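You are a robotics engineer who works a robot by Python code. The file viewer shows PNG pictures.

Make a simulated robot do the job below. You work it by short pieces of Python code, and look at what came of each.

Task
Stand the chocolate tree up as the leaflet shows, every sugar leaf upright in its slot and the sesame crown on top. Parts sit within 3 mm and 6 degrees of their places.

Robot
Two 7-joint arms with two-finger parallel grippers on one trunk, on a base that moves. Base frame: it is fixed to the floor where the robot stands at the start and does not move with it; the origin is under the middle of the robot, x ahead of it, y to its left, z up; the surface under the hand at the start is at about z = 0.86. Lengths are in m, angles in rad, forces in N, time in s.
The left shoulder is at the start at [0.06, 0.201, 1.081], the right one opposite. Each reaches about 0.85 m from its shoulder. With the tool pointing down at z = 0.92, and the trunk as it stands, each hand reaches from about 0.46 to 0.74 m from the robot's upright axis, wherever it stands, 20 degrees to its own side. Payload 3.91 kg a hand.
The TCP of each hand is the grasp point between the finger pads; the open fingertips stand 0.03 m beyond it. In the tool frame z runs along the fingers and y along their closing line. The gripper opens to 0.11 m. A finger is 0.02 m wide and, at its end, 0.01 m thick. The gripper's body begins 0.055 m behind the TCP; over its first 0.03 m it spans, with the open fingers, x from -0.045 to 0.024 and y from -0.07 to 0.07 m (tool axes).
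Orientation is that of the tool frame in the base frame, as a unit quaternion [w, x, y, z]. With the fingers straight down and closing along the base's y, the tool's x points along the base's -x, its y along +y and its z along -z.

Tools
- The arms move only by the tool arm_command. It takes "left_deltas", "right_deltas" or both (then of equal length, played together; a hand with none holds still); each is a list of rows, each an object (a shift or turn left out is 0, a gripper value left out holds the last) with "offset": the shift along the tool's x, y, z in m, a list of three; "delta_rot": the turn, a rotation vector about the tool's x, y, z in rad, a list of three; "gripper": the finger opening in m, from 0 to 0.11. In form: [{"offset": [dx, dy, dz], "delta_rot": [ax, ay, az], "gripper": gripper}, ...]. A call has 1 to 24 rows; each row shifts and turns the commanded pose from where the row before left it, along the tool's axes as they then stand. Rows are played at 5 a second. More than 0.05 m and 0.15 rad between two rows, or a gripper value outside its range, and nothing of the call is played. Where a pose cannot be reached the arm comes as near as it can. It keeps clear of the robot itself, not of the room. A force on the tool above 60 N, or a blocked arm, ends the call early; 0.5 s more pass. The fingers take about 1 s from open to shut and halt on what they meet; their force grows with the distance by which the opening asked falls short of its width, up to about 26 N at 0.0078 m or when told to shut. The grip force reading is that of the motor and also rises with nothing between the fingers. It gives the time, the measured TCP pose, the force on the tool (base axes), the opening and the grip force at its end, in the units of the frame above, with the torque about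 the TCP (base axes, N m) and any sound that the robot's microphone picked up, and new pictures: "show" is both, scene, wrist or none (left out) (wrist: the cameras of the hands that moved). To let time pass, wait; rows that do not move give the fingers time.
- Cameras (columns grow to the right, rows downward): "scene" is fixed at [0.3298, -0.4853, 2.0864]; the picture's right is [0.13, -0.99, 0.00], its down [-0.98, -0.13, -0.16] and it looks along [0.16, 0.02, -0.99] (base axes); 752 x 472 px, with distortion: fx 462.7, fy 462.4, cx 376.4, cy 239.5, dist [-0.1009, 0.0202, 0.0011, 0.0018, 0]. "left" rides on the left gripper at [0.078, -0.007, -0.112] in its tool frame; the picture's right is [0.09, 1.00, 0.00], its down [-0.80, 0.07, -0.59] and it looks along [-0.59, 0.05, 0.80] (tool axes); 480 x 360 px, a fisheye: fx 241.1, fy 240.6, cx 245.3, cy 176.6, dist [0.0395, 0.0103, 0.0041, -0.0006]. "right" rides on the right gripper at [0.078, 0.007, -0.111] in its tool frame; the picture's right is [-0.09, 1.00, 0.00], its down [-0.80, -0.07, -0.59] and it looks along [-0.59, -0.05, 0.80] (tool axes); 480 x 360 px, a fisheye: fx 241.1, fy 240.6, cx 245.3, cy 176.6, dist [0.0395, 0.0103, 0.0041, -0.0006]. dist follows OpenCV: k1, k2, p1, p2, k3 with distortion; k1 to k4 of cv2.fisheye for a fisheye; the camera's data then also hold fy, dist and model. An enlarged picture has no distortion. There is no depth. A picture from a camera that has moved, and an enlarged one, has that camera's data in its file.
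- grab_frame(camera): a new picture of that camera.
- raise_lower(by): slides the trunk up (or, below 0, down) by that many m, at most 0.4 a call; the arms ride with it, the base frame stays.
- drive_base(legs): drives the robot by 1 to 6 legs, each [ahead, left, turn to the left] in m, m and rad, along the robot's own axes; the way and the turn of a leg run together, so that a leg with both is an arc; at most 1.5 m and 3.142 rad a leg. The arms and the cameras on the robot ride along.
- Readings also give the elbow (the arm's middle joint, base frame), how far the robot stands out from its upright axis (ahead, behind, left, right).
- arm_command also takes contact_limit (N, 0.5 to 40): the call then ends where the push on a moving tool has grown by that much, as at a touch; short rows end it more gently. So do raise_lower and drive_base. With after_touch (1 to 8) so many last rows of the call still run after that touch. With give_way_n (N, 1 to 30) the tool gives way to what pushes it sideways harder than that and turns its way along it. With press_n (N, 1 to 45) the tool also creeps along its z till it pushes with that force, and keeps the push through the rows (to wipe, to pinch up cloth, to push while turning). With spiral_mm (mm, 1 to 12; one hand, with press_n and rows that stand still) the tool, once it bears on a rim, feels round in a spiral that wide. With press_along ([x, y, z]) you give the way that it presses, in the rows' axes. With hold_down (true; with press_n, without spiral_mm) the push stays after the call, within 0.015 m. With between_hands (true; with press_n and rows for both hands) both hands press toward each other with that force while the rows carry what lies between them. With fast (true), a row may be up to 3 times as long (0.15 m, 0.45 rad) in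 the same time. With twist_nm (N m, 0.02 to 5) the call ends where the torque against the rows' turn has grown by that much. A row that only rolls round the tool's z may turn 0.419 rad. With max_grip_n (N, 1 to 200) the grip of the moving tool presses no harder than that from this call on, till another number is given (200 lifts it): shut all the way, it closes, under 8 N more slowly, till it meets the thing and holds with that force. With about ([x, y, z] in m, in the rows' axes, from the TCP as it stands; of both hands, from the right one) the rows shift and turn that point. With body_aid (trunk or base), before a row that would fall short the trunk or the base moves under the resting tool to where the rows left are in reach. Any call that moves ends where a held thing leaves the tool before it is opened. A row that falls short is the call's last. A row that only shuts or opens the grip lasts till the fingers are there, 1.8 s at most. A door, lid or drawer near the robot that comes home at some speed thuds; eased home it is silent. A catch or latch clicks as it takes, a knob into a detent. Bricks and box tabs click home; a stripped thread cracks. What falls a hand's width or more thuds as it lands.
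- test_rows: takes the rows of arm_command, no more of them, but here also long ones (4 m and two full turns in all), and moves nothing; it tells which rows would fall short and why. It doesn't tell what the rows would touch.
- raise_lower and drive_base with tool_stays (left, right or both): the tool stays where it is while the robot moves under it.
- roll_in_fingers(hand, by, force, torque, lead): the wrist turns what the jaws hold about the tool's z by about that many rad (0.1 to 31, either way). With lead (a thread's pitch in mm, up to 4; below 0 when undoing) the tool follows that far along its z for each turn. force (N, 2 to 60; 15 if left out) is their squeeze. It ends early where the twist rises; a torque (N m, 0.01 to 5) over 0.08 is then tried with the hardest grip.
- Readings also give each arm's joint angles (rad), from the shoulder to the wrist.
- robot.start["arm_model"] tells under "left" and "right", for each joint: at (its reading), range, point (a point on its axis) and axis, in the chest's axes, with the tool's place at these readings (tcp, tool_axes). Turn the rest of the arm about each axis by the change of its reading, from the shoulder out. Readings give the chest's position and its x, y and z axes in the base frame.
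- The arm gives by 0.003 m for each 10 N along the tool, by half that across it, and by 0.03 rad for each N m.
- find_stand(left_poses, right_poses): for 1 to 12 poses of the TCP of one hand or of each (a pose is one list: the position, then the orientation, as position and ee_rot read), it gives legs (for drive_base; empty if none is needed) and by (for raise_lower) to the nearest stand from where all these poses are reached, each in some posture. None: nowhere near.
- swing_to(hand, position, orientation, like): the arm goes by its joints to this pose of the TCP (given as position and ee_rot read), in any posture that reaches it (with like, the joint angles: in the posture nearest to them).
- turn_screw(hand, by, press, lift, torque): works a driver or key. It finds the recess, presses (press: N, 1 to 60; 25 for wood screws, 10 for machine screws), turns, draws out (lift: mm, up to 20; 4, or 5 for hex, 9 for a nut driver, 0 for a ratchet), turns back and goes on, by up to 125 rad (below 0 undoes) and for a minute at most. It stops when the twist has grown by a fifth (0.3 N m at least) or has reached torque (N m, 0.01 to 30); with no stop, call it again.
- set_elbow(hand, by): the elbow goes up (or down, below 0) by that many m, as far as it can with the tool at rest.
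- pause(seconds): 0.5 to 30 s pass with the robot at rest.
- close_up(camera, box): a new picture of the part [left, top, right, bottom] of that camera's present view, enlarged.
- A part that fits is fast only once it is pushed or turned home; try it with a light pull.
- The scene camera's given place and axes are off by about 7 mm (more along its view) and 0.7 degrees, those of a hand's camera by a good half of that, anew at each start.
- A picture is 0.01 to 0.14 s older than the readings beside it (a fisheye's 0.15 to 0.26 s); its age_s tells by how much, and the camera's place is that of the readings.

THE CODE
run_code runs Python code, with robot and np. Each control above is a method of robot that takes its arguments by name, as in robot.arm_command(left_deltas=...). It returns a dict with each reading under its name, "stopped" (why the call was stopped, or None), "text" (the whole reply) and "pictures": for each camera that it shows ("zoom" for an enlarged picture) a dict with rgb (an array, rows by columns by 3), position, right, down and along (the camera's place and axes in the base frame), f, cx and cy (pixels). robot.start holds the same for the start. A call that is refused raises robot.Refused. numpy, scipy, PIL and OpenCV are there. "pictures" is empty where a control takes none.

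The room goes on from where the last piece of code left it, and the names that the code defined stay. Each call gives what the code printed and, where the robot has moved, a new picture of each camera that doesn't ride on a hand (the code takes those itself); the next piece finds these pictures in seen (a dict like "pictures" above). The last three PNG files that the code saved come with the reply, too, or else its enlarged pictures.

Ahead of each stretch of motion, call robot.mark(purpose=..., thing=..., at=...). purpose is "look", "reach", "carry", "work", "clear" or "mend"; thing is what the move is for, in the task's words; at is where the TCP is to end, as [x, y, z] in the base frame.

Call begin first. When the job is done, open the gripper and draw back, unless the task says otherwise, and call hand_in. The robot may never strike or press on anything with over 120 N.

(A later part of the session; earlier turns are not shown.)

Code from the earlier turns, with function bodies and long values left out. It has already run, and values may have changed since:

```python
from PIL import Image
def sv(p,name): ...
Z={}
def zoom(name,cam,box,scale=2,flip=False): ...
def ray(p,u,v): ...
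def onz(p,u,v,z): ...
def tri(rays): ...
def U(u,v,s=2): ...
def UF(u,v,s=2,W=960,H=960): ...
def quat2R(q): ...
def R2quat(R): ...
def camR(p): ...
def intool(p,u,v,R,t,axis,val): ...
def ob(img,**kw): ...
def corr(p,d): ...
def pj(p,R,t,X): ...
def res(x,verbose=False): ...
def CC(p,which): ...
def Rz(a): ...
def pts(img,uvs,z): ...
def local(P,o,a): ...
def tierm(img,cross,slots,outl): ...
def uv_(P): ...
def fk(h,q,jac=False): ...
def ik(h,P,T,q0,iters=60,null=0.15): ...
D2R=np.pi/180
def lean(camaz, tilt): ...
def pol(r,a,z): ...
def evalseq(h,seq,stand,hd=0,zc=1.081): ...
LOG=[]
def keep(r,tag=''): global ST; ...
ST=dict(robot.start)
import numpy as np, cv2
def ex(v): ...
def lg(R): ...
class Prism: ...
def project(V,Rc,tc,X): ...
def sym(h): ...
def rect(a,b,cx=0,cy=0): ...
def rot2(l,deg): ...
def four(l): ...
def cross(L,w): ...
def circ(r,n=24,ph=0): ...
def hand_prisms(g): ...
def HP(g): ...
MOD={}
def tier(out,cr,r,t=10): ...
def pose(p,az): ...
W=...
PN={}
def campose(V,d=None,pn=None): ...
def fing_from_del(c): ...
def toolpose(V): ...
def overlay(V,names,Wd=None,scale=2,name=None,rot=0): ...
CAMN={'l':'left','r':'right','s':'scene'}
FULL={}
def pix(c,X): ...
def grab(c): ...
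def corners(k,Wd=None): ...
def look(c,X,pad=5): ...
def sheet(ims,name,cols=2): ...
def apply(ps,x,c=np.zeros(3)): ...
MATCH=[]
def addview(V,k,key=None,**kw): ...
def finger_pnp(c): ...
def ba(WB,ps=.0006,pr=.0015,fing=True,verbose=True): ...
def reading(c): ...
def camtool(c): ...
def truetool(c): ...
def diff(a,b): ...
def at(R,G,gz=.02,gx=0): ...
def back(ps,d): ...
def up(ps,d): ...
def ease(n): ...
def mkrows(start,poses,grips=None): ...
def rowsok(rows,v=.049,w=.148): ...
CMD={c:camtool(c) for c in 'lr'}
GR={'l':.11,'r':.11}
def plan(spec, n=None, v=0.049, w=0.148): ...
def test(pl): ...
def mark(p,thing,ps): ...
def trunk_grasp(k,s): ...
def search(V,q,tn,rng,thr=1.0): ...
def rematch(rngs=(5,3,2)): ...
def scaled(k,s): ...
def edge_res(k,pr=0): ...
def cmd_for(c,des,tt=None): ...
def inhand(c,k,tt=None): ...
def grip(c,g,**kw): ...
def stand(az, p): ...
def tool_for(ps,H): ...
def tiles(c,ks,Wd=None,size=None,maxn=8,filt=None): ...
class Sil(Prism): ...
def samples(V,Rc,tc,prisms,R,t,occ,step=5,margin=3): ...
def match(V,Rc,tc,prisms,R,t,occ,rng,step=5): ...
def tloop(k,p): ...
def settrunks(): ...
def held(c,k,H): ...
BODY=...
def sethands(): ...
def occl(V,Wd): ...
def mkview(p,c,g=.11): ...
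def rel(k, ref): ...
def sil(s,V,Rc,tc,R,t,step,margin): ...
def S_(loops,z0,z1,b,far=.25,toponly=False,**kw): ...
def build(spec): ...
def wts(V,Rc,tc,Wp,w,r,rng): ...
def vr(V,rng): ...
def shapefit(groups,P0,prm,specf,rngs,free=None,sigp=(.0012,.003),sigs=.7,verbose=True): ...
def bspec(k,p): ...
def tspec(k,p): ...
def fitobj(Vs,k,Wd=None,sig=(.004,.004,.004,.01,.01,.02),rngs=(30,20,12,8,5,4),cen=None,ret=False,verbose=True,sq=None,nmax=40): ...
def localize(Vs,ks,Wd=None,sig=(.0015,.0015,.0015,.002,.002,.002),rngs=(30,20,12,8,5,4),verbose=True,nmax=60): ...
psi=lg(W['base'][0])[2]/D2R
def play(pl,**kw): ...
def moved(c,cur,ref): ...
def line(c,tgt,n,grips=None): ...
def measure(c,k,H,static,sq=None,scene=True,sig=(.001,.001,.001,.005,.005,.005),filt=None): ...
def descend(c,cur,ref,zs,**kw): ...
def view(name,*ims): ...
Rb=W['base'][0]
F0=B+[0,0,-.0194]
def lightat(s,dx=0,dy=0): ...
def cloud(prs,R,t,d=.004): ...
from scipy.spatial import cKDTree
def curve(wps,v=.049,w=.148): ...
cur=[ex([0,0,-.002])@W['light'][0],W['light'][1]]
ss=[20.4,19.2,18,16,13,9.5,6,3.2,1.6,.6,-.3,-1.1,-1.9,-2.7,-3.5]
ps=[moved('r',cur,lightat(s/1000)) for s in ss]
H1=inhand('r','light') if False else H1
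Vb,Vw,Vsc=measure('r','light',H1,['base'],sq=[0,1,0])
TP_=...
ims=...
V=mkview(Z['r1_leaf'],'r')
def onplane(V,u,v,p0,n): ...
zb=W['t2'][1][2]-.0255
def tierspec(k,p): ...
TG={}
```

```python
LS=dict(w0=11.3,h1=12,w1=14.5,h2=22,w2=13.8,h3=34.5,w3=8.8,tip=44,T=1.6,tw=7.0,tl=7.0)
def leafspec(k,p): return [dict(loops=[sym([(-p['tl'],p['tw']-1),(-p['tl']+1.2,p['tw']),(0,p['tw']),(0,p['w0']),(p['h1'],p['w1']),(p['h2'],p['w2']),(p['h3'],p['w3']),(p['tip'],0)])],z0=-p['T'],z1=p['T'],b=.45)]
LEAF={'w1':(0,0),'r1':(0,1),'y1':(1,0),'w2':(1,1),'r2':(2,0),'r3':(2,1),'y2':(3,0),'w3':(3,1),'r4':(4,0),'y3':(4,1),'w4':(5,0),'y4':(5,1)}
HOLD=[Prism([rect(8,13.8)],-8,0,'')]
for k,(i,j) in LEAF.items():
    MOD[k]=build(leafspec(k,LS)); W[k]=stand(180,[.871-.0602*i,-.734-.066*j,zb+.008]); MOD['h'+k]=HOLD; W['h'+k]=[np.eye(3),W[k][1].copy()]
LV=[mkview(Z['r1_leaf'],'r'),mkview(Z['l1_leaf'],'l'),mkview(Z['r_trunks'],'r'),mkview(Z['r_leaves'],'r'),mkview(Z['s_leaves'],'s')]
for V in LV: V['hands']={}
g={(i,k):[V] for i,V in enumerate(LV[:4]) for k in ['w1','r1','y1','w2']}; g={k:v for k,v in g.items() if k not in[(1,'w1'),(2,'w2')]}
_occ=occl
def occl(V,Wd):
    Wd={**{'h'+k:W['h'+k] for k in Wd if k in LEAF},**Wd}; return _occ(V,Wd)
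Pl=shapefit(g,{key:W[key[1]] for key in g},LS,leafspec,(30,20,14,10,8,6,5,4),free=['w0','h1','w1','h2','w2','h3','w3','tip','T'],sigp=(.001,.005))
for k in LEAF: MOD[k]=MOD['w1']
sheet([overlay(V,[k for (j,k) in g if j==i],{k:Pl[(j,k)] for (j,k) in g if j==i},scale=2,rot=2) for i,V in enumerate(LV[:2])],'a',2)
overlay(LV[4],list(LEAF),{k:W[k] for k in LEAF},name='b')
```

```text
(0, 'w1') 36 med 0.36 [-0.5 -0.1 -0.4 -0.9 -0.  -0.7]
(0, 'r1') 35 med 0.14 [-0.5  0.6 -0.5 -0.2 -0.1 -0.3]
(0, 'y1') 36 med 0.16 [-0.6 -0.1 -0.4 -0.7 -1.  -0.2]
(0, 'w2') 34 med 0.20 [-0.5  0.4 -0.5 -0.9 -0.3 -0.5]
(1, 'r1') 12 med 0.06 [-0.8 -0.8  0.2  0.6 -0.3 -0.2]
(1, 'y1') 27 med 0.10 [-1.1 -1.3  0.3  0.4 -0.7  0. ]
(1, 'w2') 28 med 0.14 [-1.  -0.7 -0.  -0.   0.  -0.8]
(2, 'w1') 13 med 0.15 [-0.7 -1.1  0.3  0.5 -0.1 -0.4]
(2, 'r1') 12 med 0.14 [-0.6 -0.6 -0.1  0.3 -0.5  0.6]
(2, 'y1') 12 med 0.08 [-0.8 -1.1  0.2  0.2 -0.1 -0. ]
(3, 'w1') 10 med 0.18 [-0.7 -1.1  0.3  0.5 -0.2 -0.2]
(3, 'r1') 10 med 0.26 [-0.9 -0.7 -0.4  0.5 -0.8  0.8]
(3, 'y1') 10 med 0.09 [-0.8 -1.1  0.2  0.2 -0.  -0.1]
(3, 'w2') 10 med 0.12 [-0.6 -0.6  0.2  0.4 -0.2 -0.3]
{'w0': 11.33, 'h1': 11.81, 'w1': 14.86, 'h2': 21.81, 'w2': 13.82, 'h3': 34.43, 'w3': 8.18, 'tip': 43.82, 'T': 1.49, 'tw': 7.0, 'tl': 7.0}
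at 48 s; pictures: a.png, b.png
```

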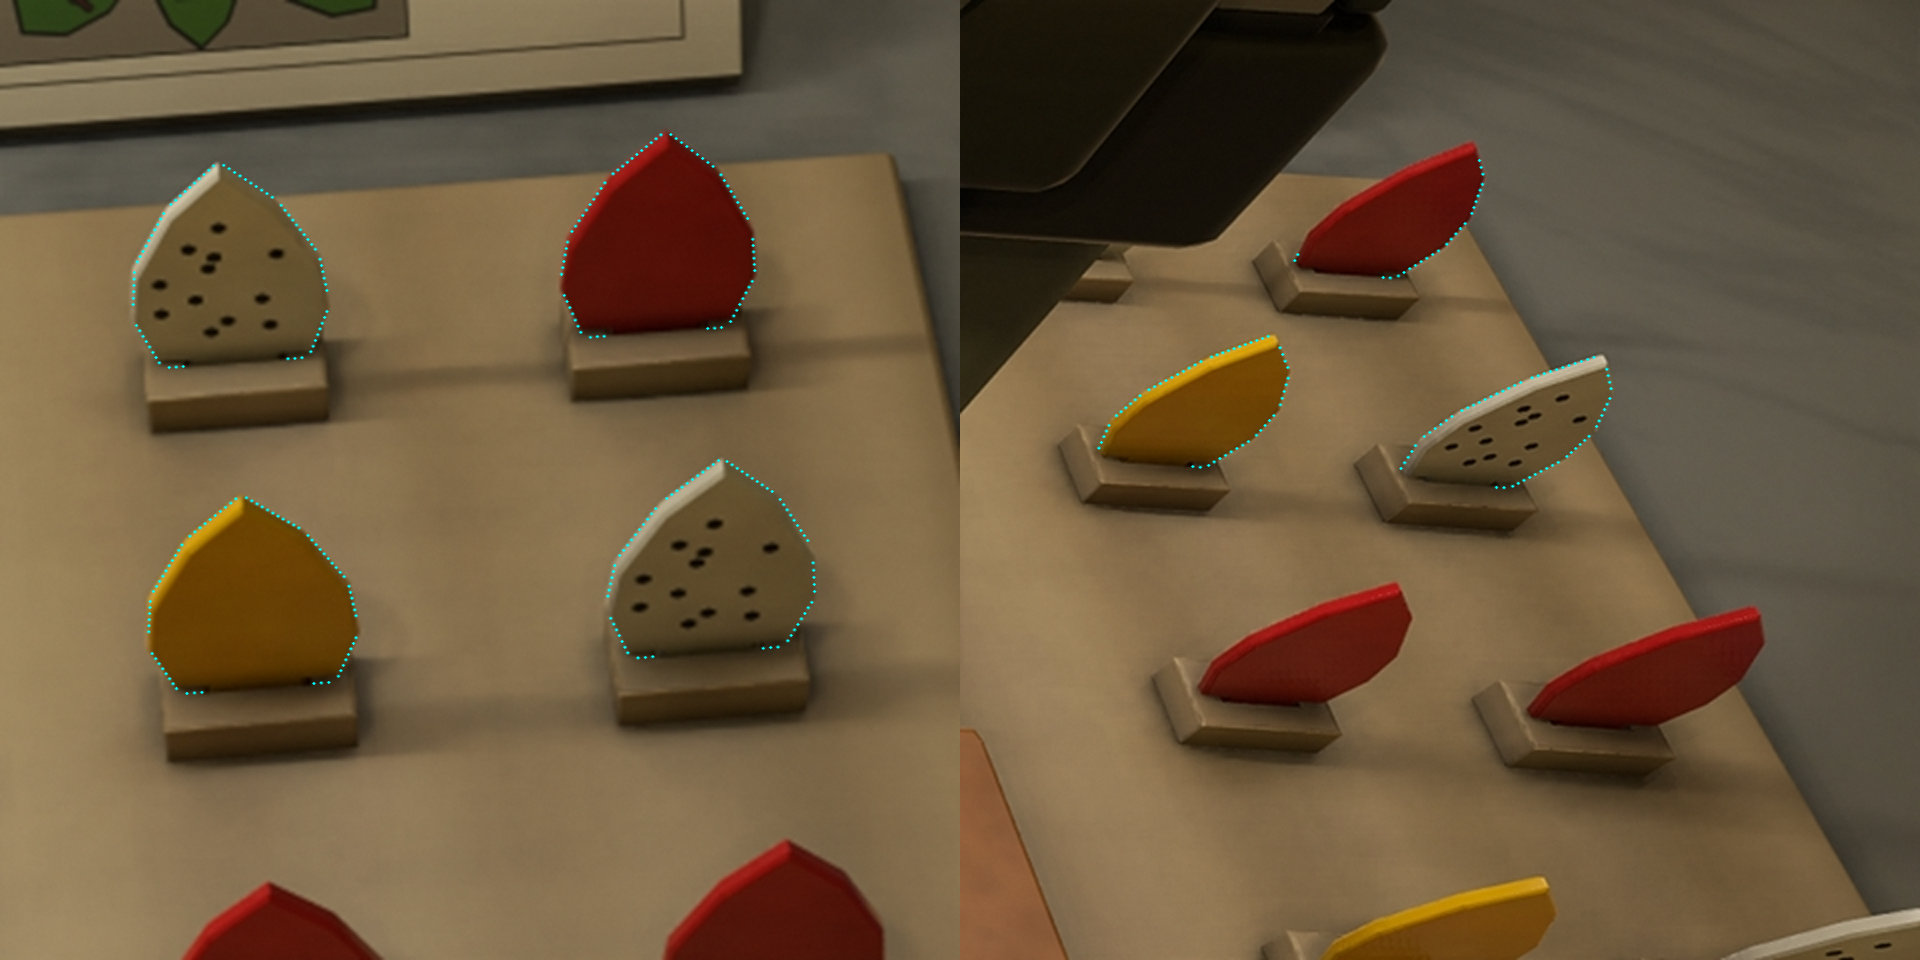

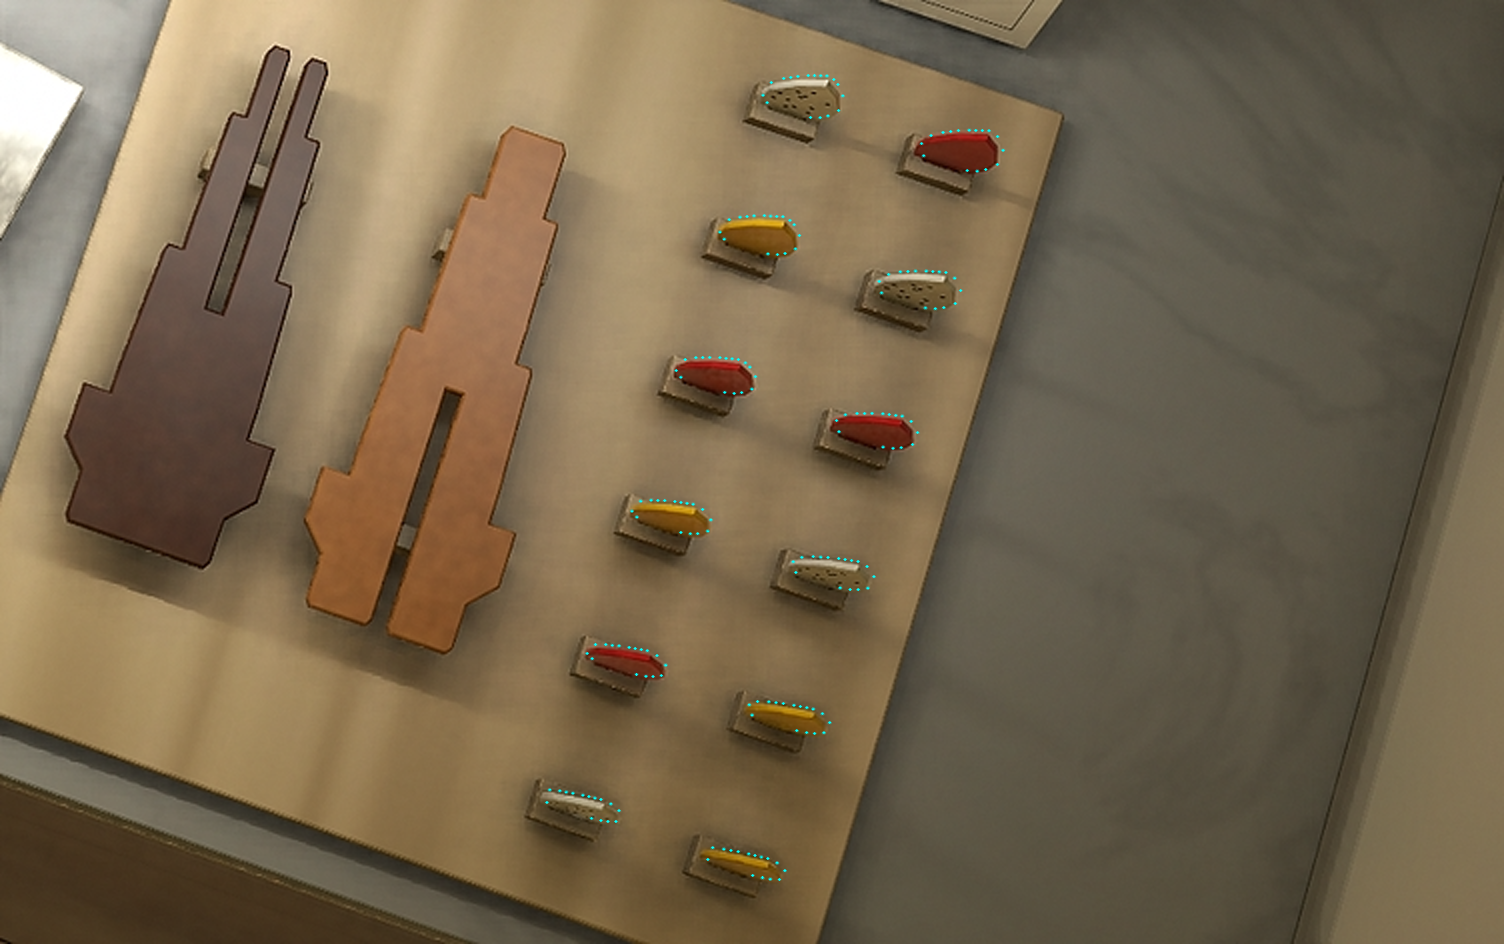

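```python
for k,(i,j) in LEAF.items(): W[k]=stand(180,[.8702-.0601*i,-.7343-.0653*j,zb+.008]); W['h'+k]=[np.eye(3),W[k][1].copy()]
def tier_grasp(k,camaz,tilt,d=.001,ps=None):
    R,t=ps or W[k]; a=lg(R)[2]/D2R+45; a+=90*np.round((camaz-a)/90); T=lean(a,tilt); c=np.array([np.cos(a*D2R),np.sin(a*D2R),0]); th_=abs(tilt)*D2R; h=.0091+d
    e=min(h/np.tan(th_),.02*np.cos(th_)-(h-.02*np.sin(th_))*np.tan(th_)) if h<.02*np.sin(th_) else .02*np.cos(th_)-(h-.02*np.sin(th_))*np.tan(th_)
    if h<.02*np.sin(th_): e=h/np.tan(th_)
    o=h*np.tan(th_); sg=-1 if tilt<0 else 1
    return at(T,t+[0,0,-.01-d]-sg*c*(o-e)/2,.03,sg*.01)
def leaf_grasp(k,camaz,tilt,h=.027): return at(lean(camaz,tilt),W[k][1]+[0,0,h],.022)
def handcloud(g): return cloud(hand_prisms(g)[1:]+[Prism([rect(25,56)],-112,-54.5,'tbv')]+BODY2,np.eye(3),np.zeros(3),.005)
def _solid(p): return Prism([l*1000 for l in p.loops],p.z0*1000,p.z1*1000,'tbv')
def prcloud(prs,d=.004):
    o=[]
    for p in prs:
        for z in np.linspace(p.z0,p.z1,max(2,int((p.z1-p.z0)/d)+1)):
            for l in p.loops:
                for a,b in zip(l,np.roll(l,-1,0)):
                    for f in np.arange(0,1,d/max(np.linalg.norm(b-a),d)): o.append(p.R@np.r_[a+f*(b-a),z]+p.t)
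        gx,gy=np.meshgrid(*[np.arange(0,n,max(1,int(d/p.res))) for n in p.sd.shape[::-1]]); m=p.sd[gy,gx]>0; xy=np.c_[gx[m],gy[m]]*p.res+p.lo
        for z in (p.z0,p.z1): o+=list(np.c_[xy,np.full(len(xy),z)]@p.R.T+p.t)
    return np.array(o)
_HC={};_MC={}
def handcloud(g):
    k=round(g,3)
    if k not in _HC: _HC[k]=prcloud(hand_prisms(k)+BODY,.005)
    return _HC[k]
def mcloud(k):
    if id(MOD[k]) not in _MC: _MC[id(MOD[k])]=(MOD[k],prcloud(MOD[k],.003))
    return _MC[id(MOD[k])][1]
def clearance(c,pl,skip=(),load=None,H=None,sub=2):
    ks=[k for k in W if k not in skip and k!=load]; pts_=[mcloud(k)@W[k][0].T+W[k][1] for k in ks]; own=np.concatenate([[i]*len(p) for i,p in enumerate(pts_)]); tr=cKDTree(np.vstack(pts_)); out=[]; prev=CMD[c]
    for i,ps in enumerate(pl[c][1]):
        g=pl[c][2][i] if pl[c][2] is not None else max(GR[c],ST[CAMN[c]+'_grip_width']); X=handcloud(g)
        if load: X=np.vstack([X,mcloud(load)@H[0].T+H[1]])
        best=(9,'')
        for f in np.arange(1,sub+1)/sub:
            R=ex(lg(ps[0]@prev[0].T)*f)@prev[0]; Y=X@R.T+prev[1]+f*(ps[1]-prev[1]); d,j=tr.query(Y,distance_upper_bound=.06); m=d.argmin()
            if d[m]<best[0]: best=(d[m],ks[own[j[m]]])
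            for v_,n_ in ((Y[:,2].min()-.865,'table'),(Y[:,1].min()+1.02,'wall'),(((.935+(Y[:,2]-.86)*.6)-Y[:,0])[(Y[:,1]<-.39)&(Y[:,1]>-.84)].min(initial=9)*.85,'leaflet')):
                if v_<best[0]: best=(v_,n_)
        out.append(f'{best[1]}:{best[0]*1e3:.0f}' if best[0]<.06 else '-'); prev=ps
    print(c,len(out),' '.join(out))
mark('clear','light trunk',back(CMD['r'],.06))
grip('r',.072)
g1=tier_grasp('t1',18,-50); gr=leaf_grasp('r4',270,35)
pl=plan({'r':([back(CMD['r'],.07),up(back(gr,.05),.055),back(gr,.045)],.016,(.35,.85)),'l':([up(back(g1,.04),.03),back(g1,.035)],.097)},v=.045,w=.13)
test(pl); clearance('r',pl); clearance('l',pl)
```

```text
grip 48.5 0.0718 0.0 [-0.6, -0.5, 0.7] None
15 rows: every row is in reach
r 15 light:7 light:8 light:25 dark:51 - - - - - - - wall:58 r4:44 r4:29 r4:24
l 15 - - - - - - - - - - - t1:50 t1:29 t1:16 t1:11
at 49 s; pictures: scene
```

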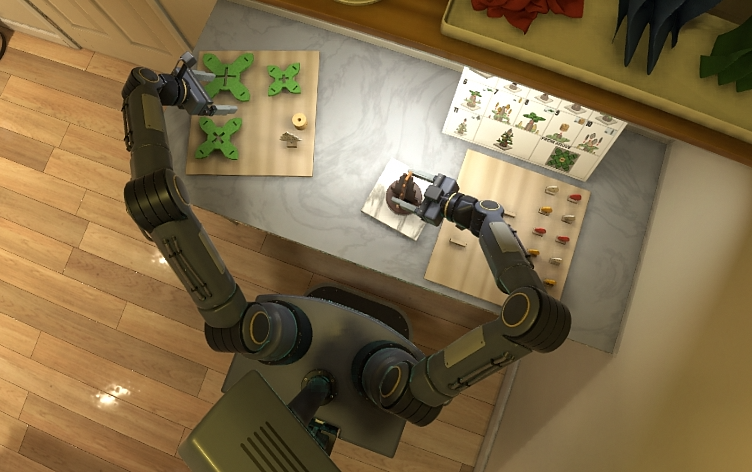

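```python
mark('reach','large tier',g1)
r=play(pl); print('elbows',uv_(r['right_elbow']),uv_(r['left_elbow']))
Vt=tiles('l',['t1']); localize(Vt,['t1'],sig=(.003,.003,.003,.002,.002,.002),rngs=(60,40,20,12,8,5,4)); sethands()
print('off',diff(truetool('l'),back(g1,.035)))
Vs=tiles('s',['dark','light'])
for k in ['dark','light']: W[k]=fitobj(Vs,k,sig=(.0005,.0005,.0002,.005,.005,.005),cen=np.zeros(3),rngs=(12,8,5,4))
print(rel('dark',stand(180+psi,F0)),rel('light',lightat(0)))
view('a',overlay(look('l',corners('t1')),['t1'],scale=2),overlay(Vs[0],['dark','light'],scale=1))
Image.fromarray(FULL['r']['rgb'][::-1,::-1]).resize((960,720)).save('b.png')
```

```text
right t 52.5 err [-3.56 -0.4   0.98 -0.12  0.08  0.3 ] F [0.6, 0.7, -0.2] M [0.0, 0.01, 0.04] g 0.0158 0.1 q [ 0.61  0.61 -0.19  1.34  0.29  1.4  -2.44] cz 1.0808
left t 52.5 err [ 0.88  2.32  0.13  0.02  0.24 -0.06] F [0.5, -0.2, 0.4] M [0.0, -0.01, 0.06] g 0.0973 0.1 q [ 0.52  0.78 -0.14  1.32  1.37  0.1   1.43] cz 1.0808
elbows [ 0.4267 -0.7301  1.302 ] [0.4747 0.0658 1.2676]
loc l n 1072 med 0.81 pn [ 1.84  0.15 -0.47 -0.7  -0.43 -0.1 ] sd [0.25 0.28 0.24 1.41 1.51 0.72]
off [ 2.12  2.11  0.74 -0.01  0.22 -0.08]
dark {'s': (94, 0.27)} d [-0.21 -0.35 -0.02] [0.02 0.03 0.37] sd [0.13 0.15 0.2 ] [0.06 0.05 0.13] 
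light {'s': (60, 0.1)} d [-0.12 -0.19 -0.01] [ 0.14 -0.08  0.01] sd [0.37 0.14 0.2 ] [0.04 0.14 0.16] 
[-0.15 -0.38 -0.02  0.01  0.03  0.37] [-0.08 -0.21 -0.01  0.15 -0.06  0.01]
at 53 s; pictures: scene, a.png, b.png
```

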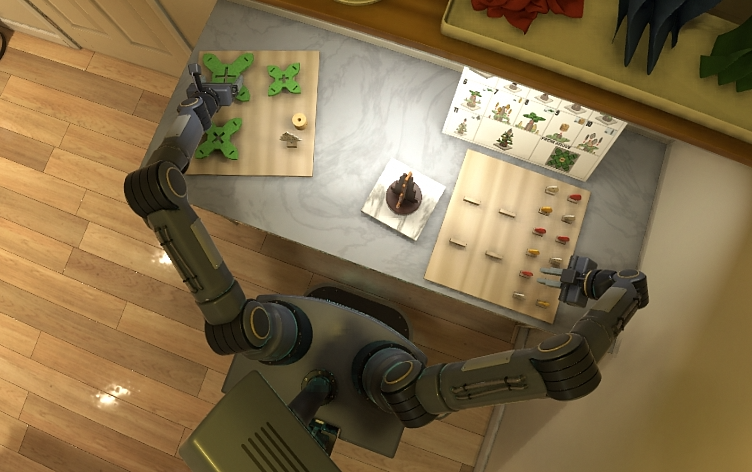

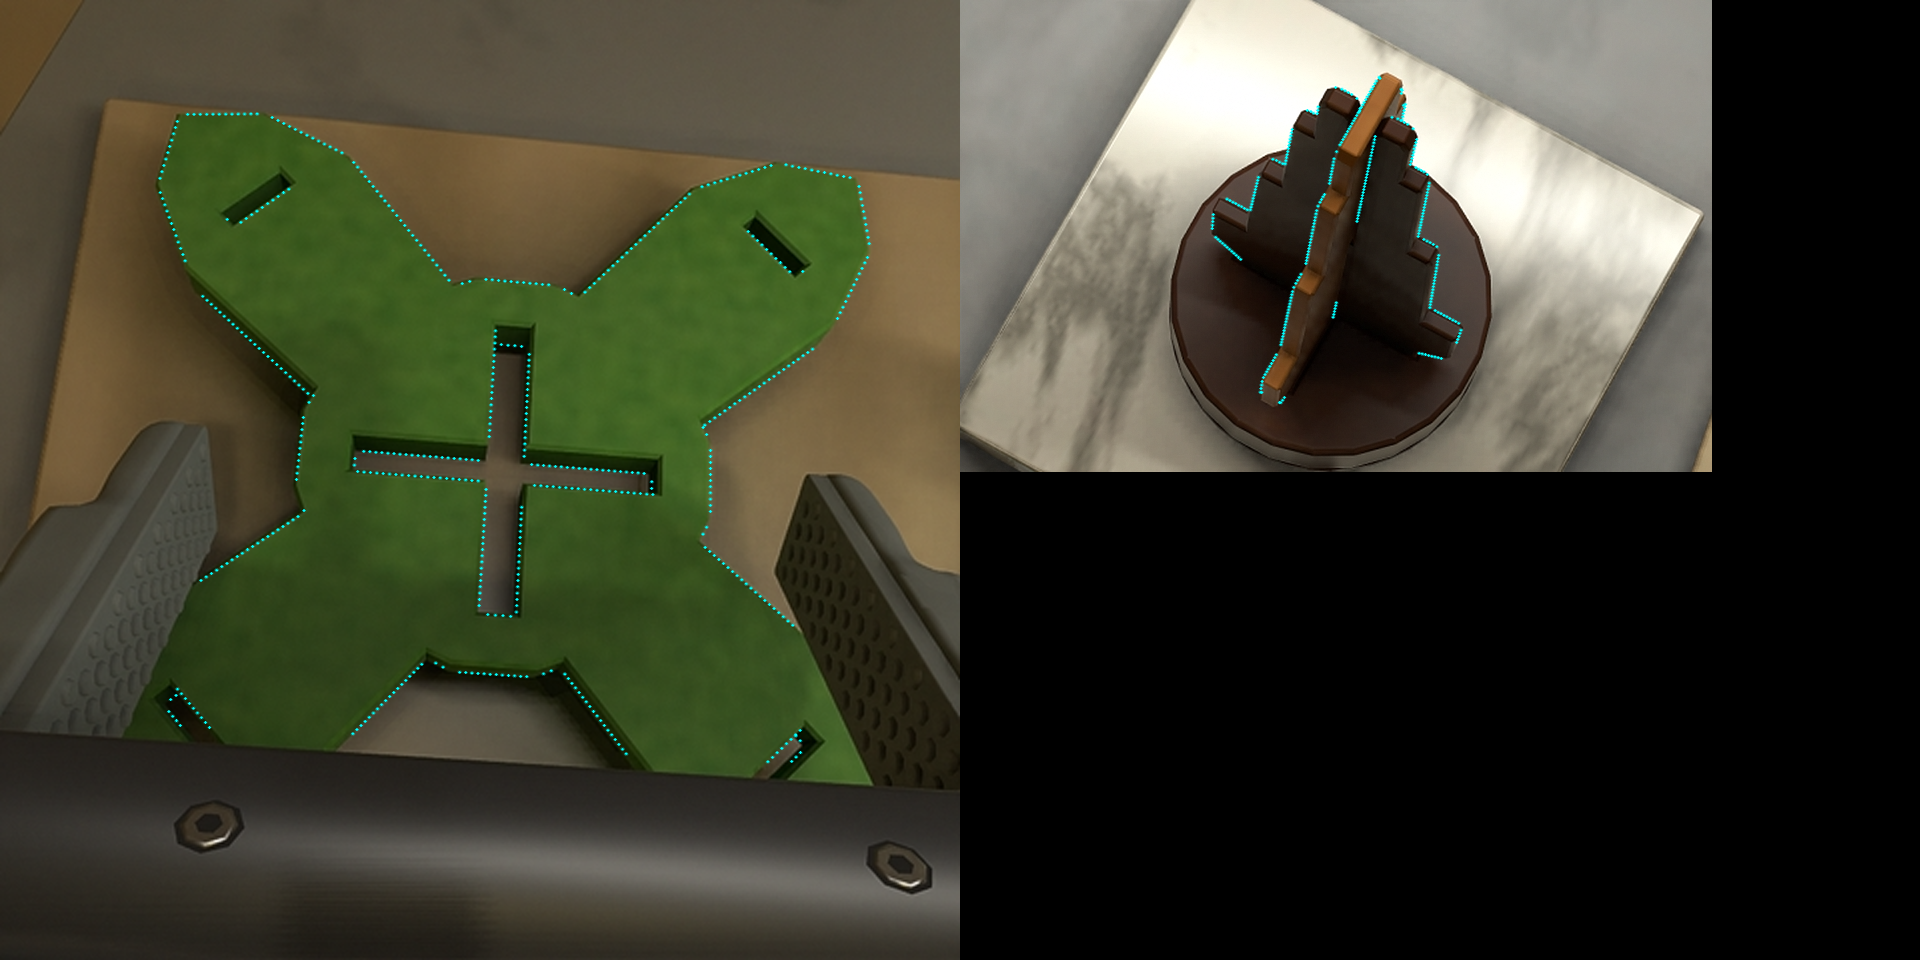

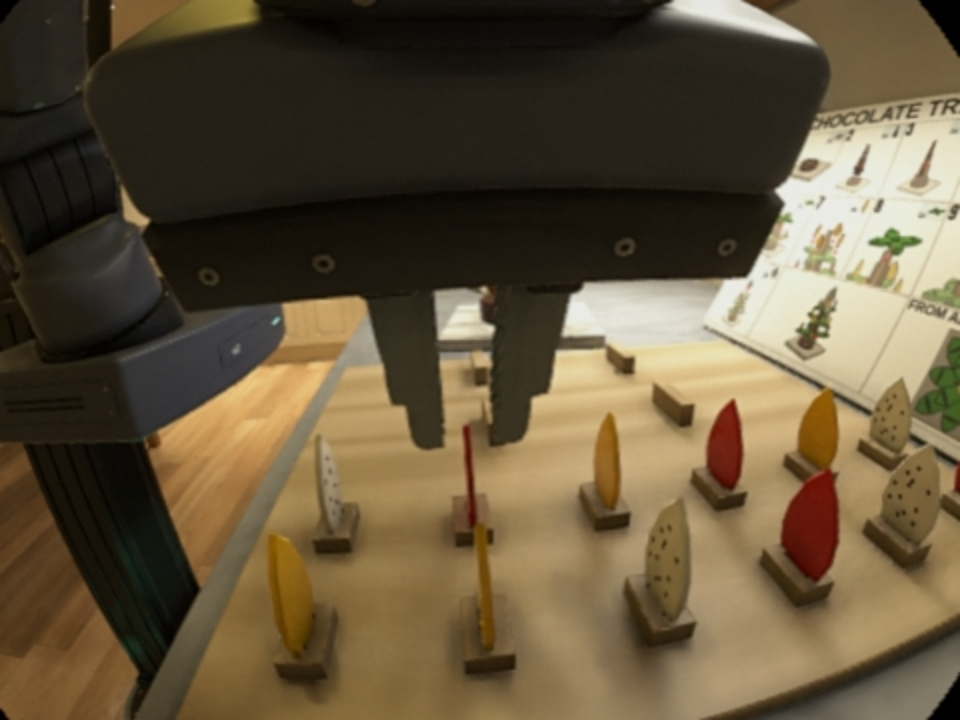

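```python
tgt=cmd_for('l',g1); r=play(plan({'l':([up(back(tgt,.012),.003),tgt],None)},n=4))
Vt=tiles('l',['t1']); localize(Vt,['t1'],sig=(.003,.003,.003,.002,.002,.002),rngs=(60,40,20,12,8,5,4)); sethands()
off=diff(truetool('l'),g1); print('off',off); H0=inhand('l','t1')
view('a',overlay(look('l',corners('t1')),['t1'],scale=2))
if np.abs(off[:3]).max()<1.3:
    grip('l',0,max_grip_n=20); held('l','t1',H0); sethands()
    Vt=tiles('l',['t1']); sqt=H0[0].T@[0,1,0]; W['t1']=fitobj(Vt,'t1',sig=(.001,.001,.001,.01,.01,.01),sq=sqt); H=inhand('l','t1'); print(H0[1],H[1])
    view('b',overlay(look('l',corners('t1')),['t1'],scale=2))
```

```text
left t 53.8 err [-0.9   4.08 -0.29  0.19  0.24  0.19] F [-0.2, -0.2, 0.0] M [0.01, 0.02, 0.01] g 0.0973 0.0 q [ 0.5   0.88 -0.17  1.21  1.36  0.12  1.47] cz 1.0808
loc l n 1014 med 0.78 pn [ 0.16 -0.11  0.17 -1.32 -1.06  1.7 ] sd [0.2  0.22 0.21 1.26 1.48 0.7 ]
off [-3.39  1.48  0.24  0.13 -0.04  0.36]
at 54 s; pictures: scene, a.png
```

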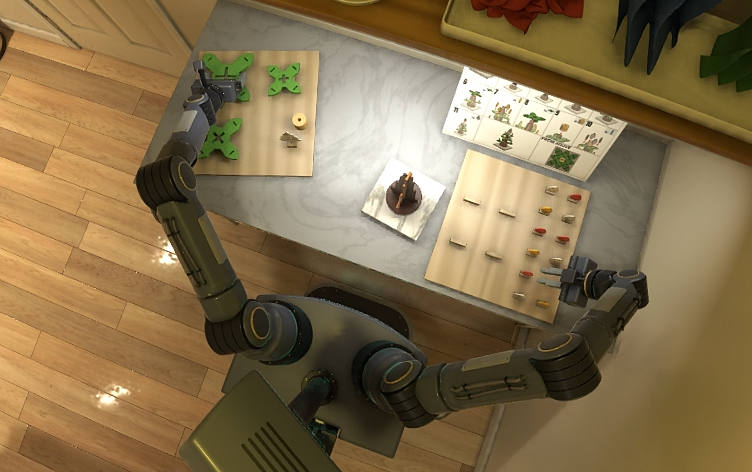

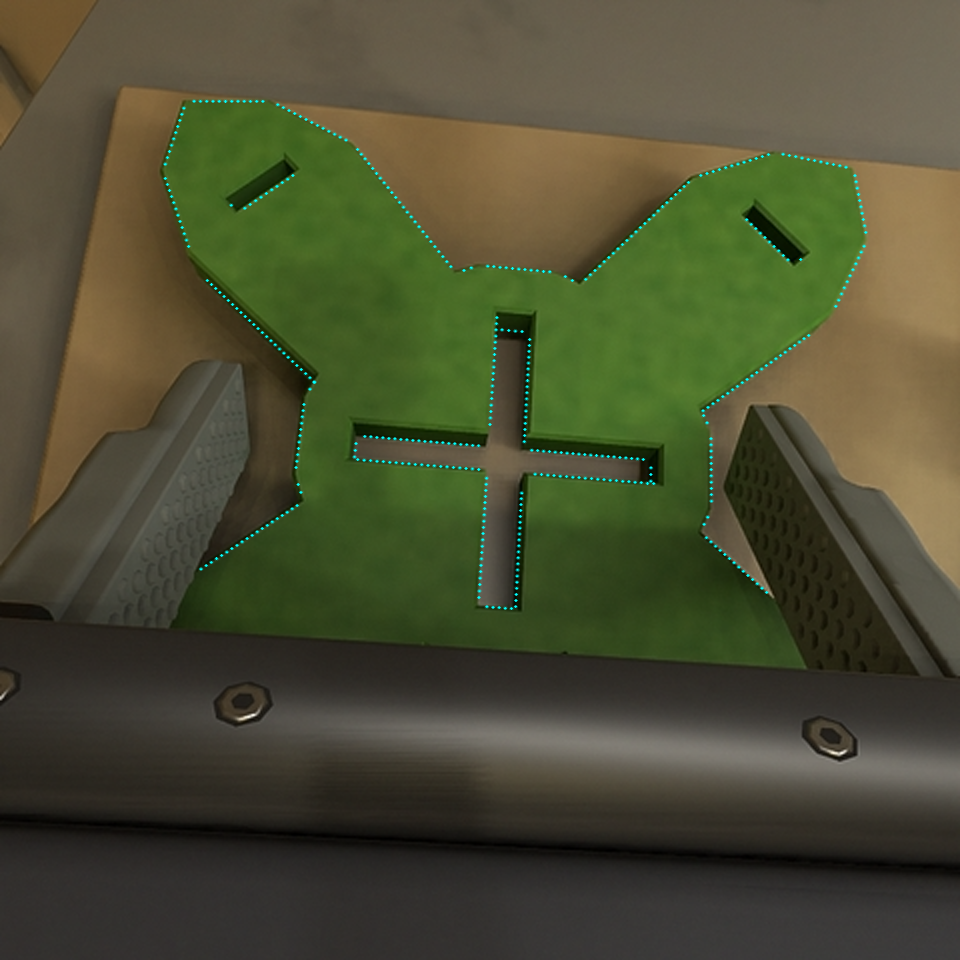

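```python
r=play(line('l',cmd_for('l',g1),1))
Vt=tiles('l',['t1']); localize(Vt,['t1'],sig=(.003,.003,.003,.002,.002,.002),rngs=(60,40,20,12,8,5,4)); sethands()
off=diff(truetool('l'),g1); print('off',off); H0=inhand('l','t1')
if np.abs(off[:3]).max()<1.5:
    grip('l',0,max_grip_n=20); held('l','t1',H0); sethands()
    Vt=tiles('l',['t1']); sqt=H0[0].T@[0,1,0]; W['t1']=fitobj(Vt,'t1',sig=(.001,.001,.001,.01,.01,.01),sq=sqt); H=inhand('l','t1'); print(H0[1],H[1])
view('b',overlay(look('l',corners('t1')),['t1'],scale=2))
```

```text
left t 54.2 err [ 0.15  4.38 -0.37 -0.19  0.01  0.14] F [0.3, 0.6, 0.3] M [-0.02, -0.01, 0.0] g 0.0973 0.1 q [ 0.49  0.89 -0.2   1.2   1.35  0.14  1.51] cz 1.0808
loc l n 1014 med 0.92 pn [-2.58  1.47  0.15  0.12 -0.88  2.78] sd [0.21 0.22 0.22 1.25 1.51 0.72]
off [-1.72  2.12 -0.1  -0.3  -0.23  0.  ]
at 54 s; pictures: scene, b.png
```

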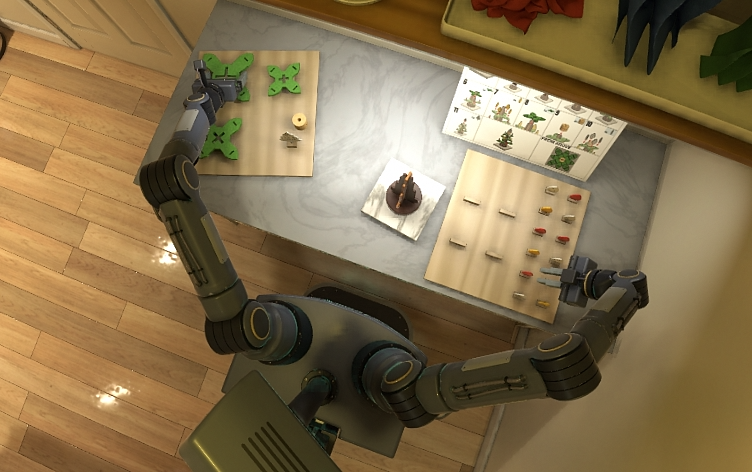

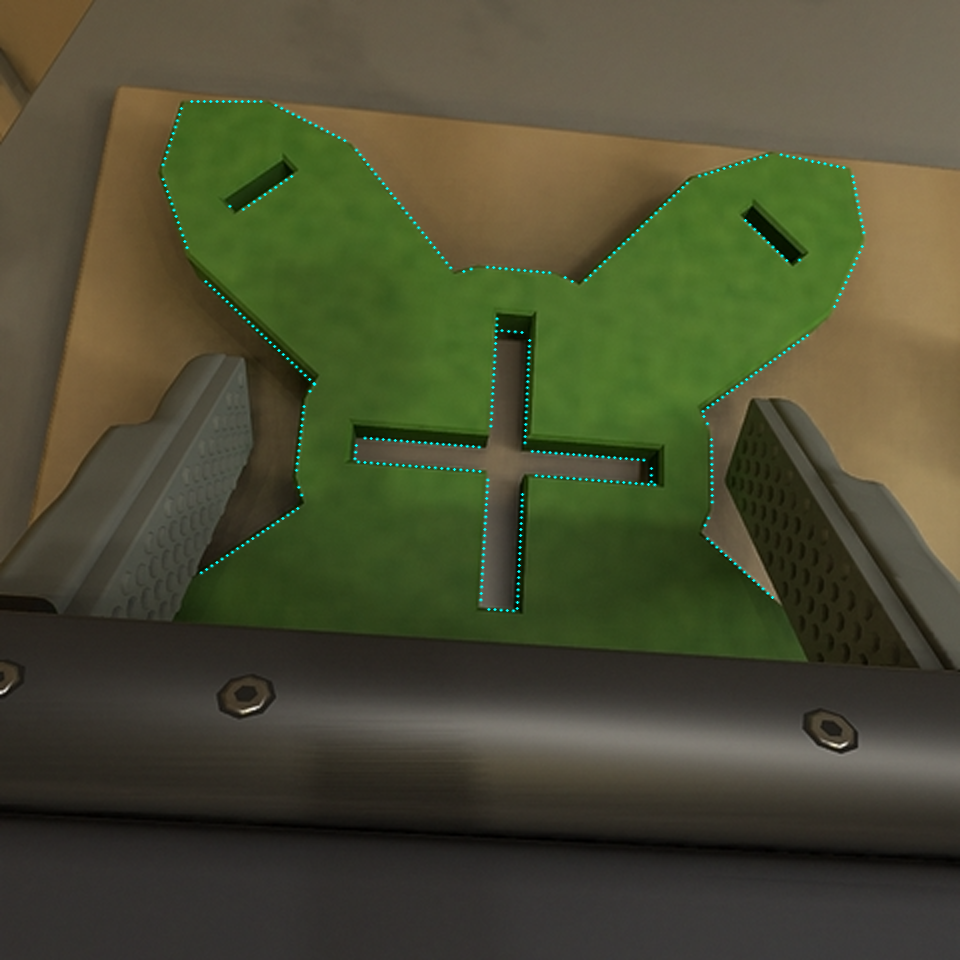

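```python
def locl(c,ks,sig=(.003,.003,.003,.002,.002,.002),rngs=(60,40,20,12,8,5,4),filt=None,**kw):
    grab(c); Vt=tiles(c,ks,filt=filt,**kw); localize(Vt,ks,sig=sig,rngs=rngs); sethands(); return Vt
Vt=locl('l',['t1']); print(FULL['l']['age_s'],'off',diff(truetool('l'),g1))
r=keep(robot.pause(seconds=.5)); print(r['time_s'],r['left_joint angles'],r['chest position'],r['chest axes'],r['robot x, y, heading'])
Vt=locl('l',['t1']); print('off',diff(truetool('l'),g1))
for tag,x in LOG[-8:]: print(x['time_s'],x['chest position'],np.array(x['chest axes'])[2],np.array(x['chest axes'])[0],x['robot x, y, heading'],x['left_position'],x['left_joint angles'])
view('b',overlay(look('l',corners('t1')),['t1'],scale=1))
```

```text
loc l n 1022 med 0.94 pn [-2.58  1.46  0.17  0.19 -0.76  3.03] sd [0.2  0.22 0.21 1.22 1.5  0.69]
0.206 off [-1.72  2.13 -0.09 -0.29 -0.22  0.02]
54.7 [0.485, 0.887, -0.201, 1.197, 1.346, 0.145, 1.513] [0.1365, -0.3661, 1.0808] [[0.9754, -0.2204, -0.0022], [0.2204, 0.9754, 0.0], [0.0021, -0.0005, 1.0]] [0.1323, -0.3647, -0.223]
loc l n 1027 med 0.78 pn [-0.14 -0.36 -1.2  -0.77 -0.59 -0.52] sd [0.2  0.22 0.2  1.27 1.49 0.69]
off [ 0.51  0.16 -0.96 -0.34 -0.23 -0.14]
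40.4 [0.1354, -0.3644, 1.0813] [0.0022 0.0001 1.    ] [ 0.9754 -0.2204 -0.0022] [0.1323, -0.3647, -0.223] [0.7892, -0.0131, 1.038] [0.33, 0.627, -0.529, 1.129, 0.705, 1.155, 1.534]
44.7 [0.1356, -0.3645, 1.0809] [0.0023 0.0001 1.    ] [ 0.9754 -0.2204 -0.0023] [0.1323, -0.3647, -0.223] [0.7893, -0.0132, 1.0379] [0.33, 0.627, -0.529, 1.127, 0.705, 1.155, 1.536]
47.8 [0.1355, -0.3645, 1.0809] [0.0023 0.0001 1.    ] [ 0.9754 -0.2204 -0.0023] [0.1323, -0.3647, -0.223] [0.7893, -0.0132, 1.038] [0.33, 0.627, -0.529, 1.127, 0.705, 1.155, 1.536]
48.5 [0.1355, -0.3645, 1.0809] [0.0023 0.0001 1.    ] [ 0.9754 -0.2204 -0.0022] [0.1323, -0.3647, -0.223] [0.7892, -0.0131, 1.038] [0.33, 0.627, -0.529, 1.129, 0.705, 1.155, 1.536]
52.5 [0.1364, -0.3662, 1.0808] [ 0.0021 -0.0005  1.    ] [ 0.9754 -0.2203 -0.0021] [0.1323, -0.3647, -0.223] [0.8676, 0.0294, 0.93] [0.515, 0.778, -0.138, 1.323, 1.368, 0.103, 1.431]
53.8 [0.1365, -0.3662, 1.0808] [ 0.0021 -0.0006  1.    ] [ 0.9754 -0.2203 -0.0022] [0.1323, -0.3647, -0.223] [0.8894, 0.0321, 0.907] [0.504, 0.878, -0.166, 1.211, 1.361, 0.115, 1.471]
54.2 [0.1366, -0.3663, 1.0808] [ 0.0023 -0.0006  1.    ] [ 0.9754 -0.2204 -0.0023] [0.1323, -0.3647, -0.223] [0.8927, 0.0297, 0.906] [0.487, 0.888, -0.201, 1.197, 1.346, 0.145, 1.511]
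54.7 [0.1365, -0.3661, 1.0808] [ 0.0021 -0.0005  1.    ] [ 0.9754 -0.2204 -0.0022] [0.1323, -0.3647, -0.223] [0.8926, 0.0299, 0.9064] [0.485, 0.887, -0.201, 1.197, 1.346, 0.145, 1.513]
at 55 s; pictures: scene, b.png
```

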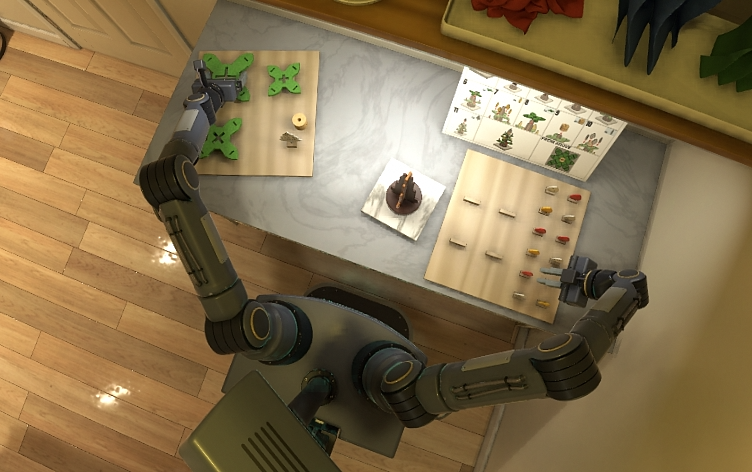

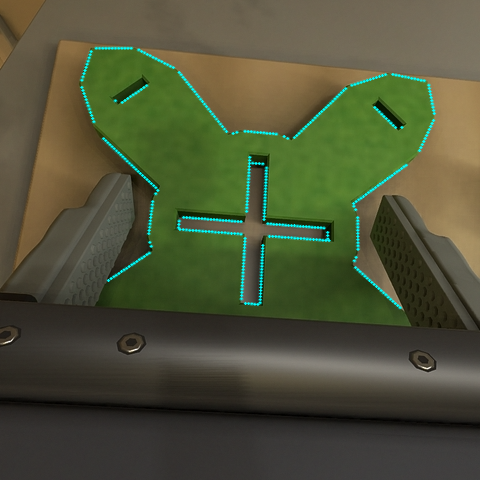

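```python
def play(pl,settle=2,**kw):
    n=len(next(iter(pl.values()))[0]); rows={c:list(o[0]) for c,o in pl.items()}; pad=settle if (n+settle-1)//24==(n-1)//24 else 0
    for c in rows: rows[c]+=[{'offset':[0.,0.,0.]}]*pad
    n+=pad; k=int(np.ceil(n/24)); m=int(np.ceil(n/k))
    for i in range(0,n,m):
        r=keep(robot.arm_command(**{CAMN[c]+'_deltas':o[i:i+m] for c,o in rows.items()},**kw))
        if r['stopped']: break
    if settle and not pad and not r['stopped']: keep(robot.pause(seconds=.5))
    for c,o in pl.items():
        h=CAMN[c]; ct=camtool(c); CMD[c]=ct if r['stopped'] else o[1][-1]
        if o[2] is not None: GR[c]=float(o[2][-1])
        print(h,'t',r['time_s'],'err',diff(ct,o[1][-1]),'F',r[h+'_ft_force'],'M',r[h+'_moment'],'g',r[h+'_grip_width'],r[h+'_grasp_force'],'q',np.round(r[h+'_joint angles'],2),'cz',r['chest position'][2])
    extra=[l for l in r['text'].split('\n') if not l.startswith(('time_s','left_','right_','trunk travel','robot x','stands out','chest','left joints','right joints'))]
    if r['stopped'] or extra: print('STOP' if r['stopped'] else 'note',extra)
    grab('s'); sethands(); return r
H0=inhand('l','t1')
grip('l',0,max_grip_n=20); held('l','t1',H0); sethands()
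Vt=tiles('l',['t1']); sqt=H0[0].T@[0,1,0]; W['t1']=fitobj(Vt,'t1',sig=(.001,.001,.001,.01,.01,.01),sq=sqt); H=inhand('l','t1'); print(H0[1],H[1])
view('b',overlay(look('l',corners('t1')),['t1'],scale=2))
def tierat(k,s,ref,dx=0,dy=0):
    # tier k with its underside s above the trunk's foot; turned like pose ref, snapped to the cross
    a0=psi+(0 if k=='t2' else 45); a=ref; a=a0+90*np.round((a-a0)/90); return [Rz(a*D2R),F0+Rb@[dx,dy,s+.010]]
az1=lg(W['t1'][0])[2]/D2R+(psi-90-18); print(az1)
hov=tool_for(tierat('t1',.2116+.010,az1),H)
pl=plan({'l':([up(CMD['l'],.05),at(lean(-40,-50),[.80,-.02,1.08]),tool_for(tierat('t1',.2116+.04,az1,0,.06),H),hov],None)},v=.047,w=.14)
test(pl); clearance('l',pl,load='t1',H=H)
```

```text
grip 56.3 0.0774 15.6 [-1.0, 0.3, 1.2] None
t1 {'l': (872, 0.56)} d [ 0.2  -0.5   0.06] [ 0.03 -0.04 -0.26] sd [0.18 0.07 0.5 ] [0.13 0.26 0.06] [-0.032]
[-0.0024 -0.0001  0.0205] [-0.0023  0.0004  0.0205]
-144.89543221469853
23 rows: every row is in reach
l 23 table:18 table:35 t3:59 - - - - - - - - - - - - - - - light:52 dark:39 light:24 light:14 light:10
at 56 s; pictures: scene, b.png
```

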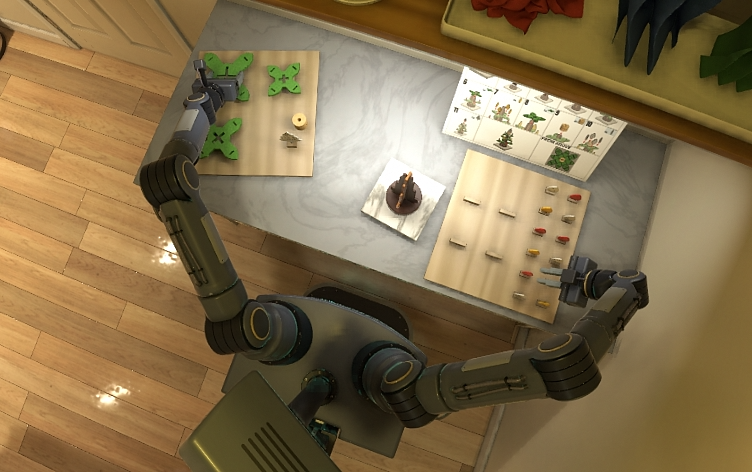

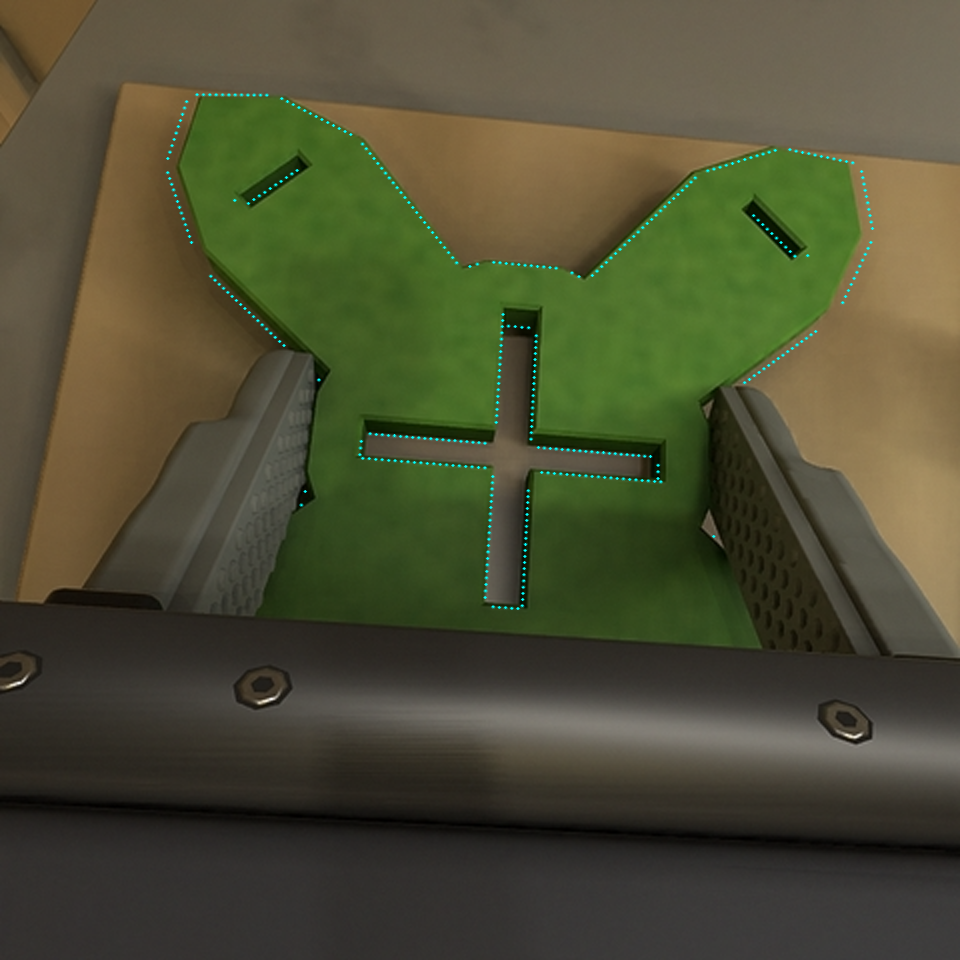

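```python
mark('carry','large tier',tool_for(tierat('t1',.054,az1),H))
r=play(pl); held('l','t1',H); sethands()
Image.fromarray(FULL['l']['rgb']).resize((960,720)).save('a.png')
Vs=look('s',corners('t1')); overlay(Vs,['t1','dark','light'],name='b')
V=look('l',np.array([F0+[x,y,.22] for x in (-.035,.035) for y in (-.035,.035)])); overlay(V,['t1','dark','light'],name='c')
```

```text
left t 62.0 err [ 1.44  0.22  0.99 -0.13 -0.07 -0.01] F [-0.2, -0.6, -1.6] M [0.02, -0.02, -0.01] g 0.0773 16.3 q [-0.32  0.64 -0.1   1.35  0.63  1.24  1.44] cz 1.08
at 62 s; pictures: scene, a.png, b.png, c.png
```

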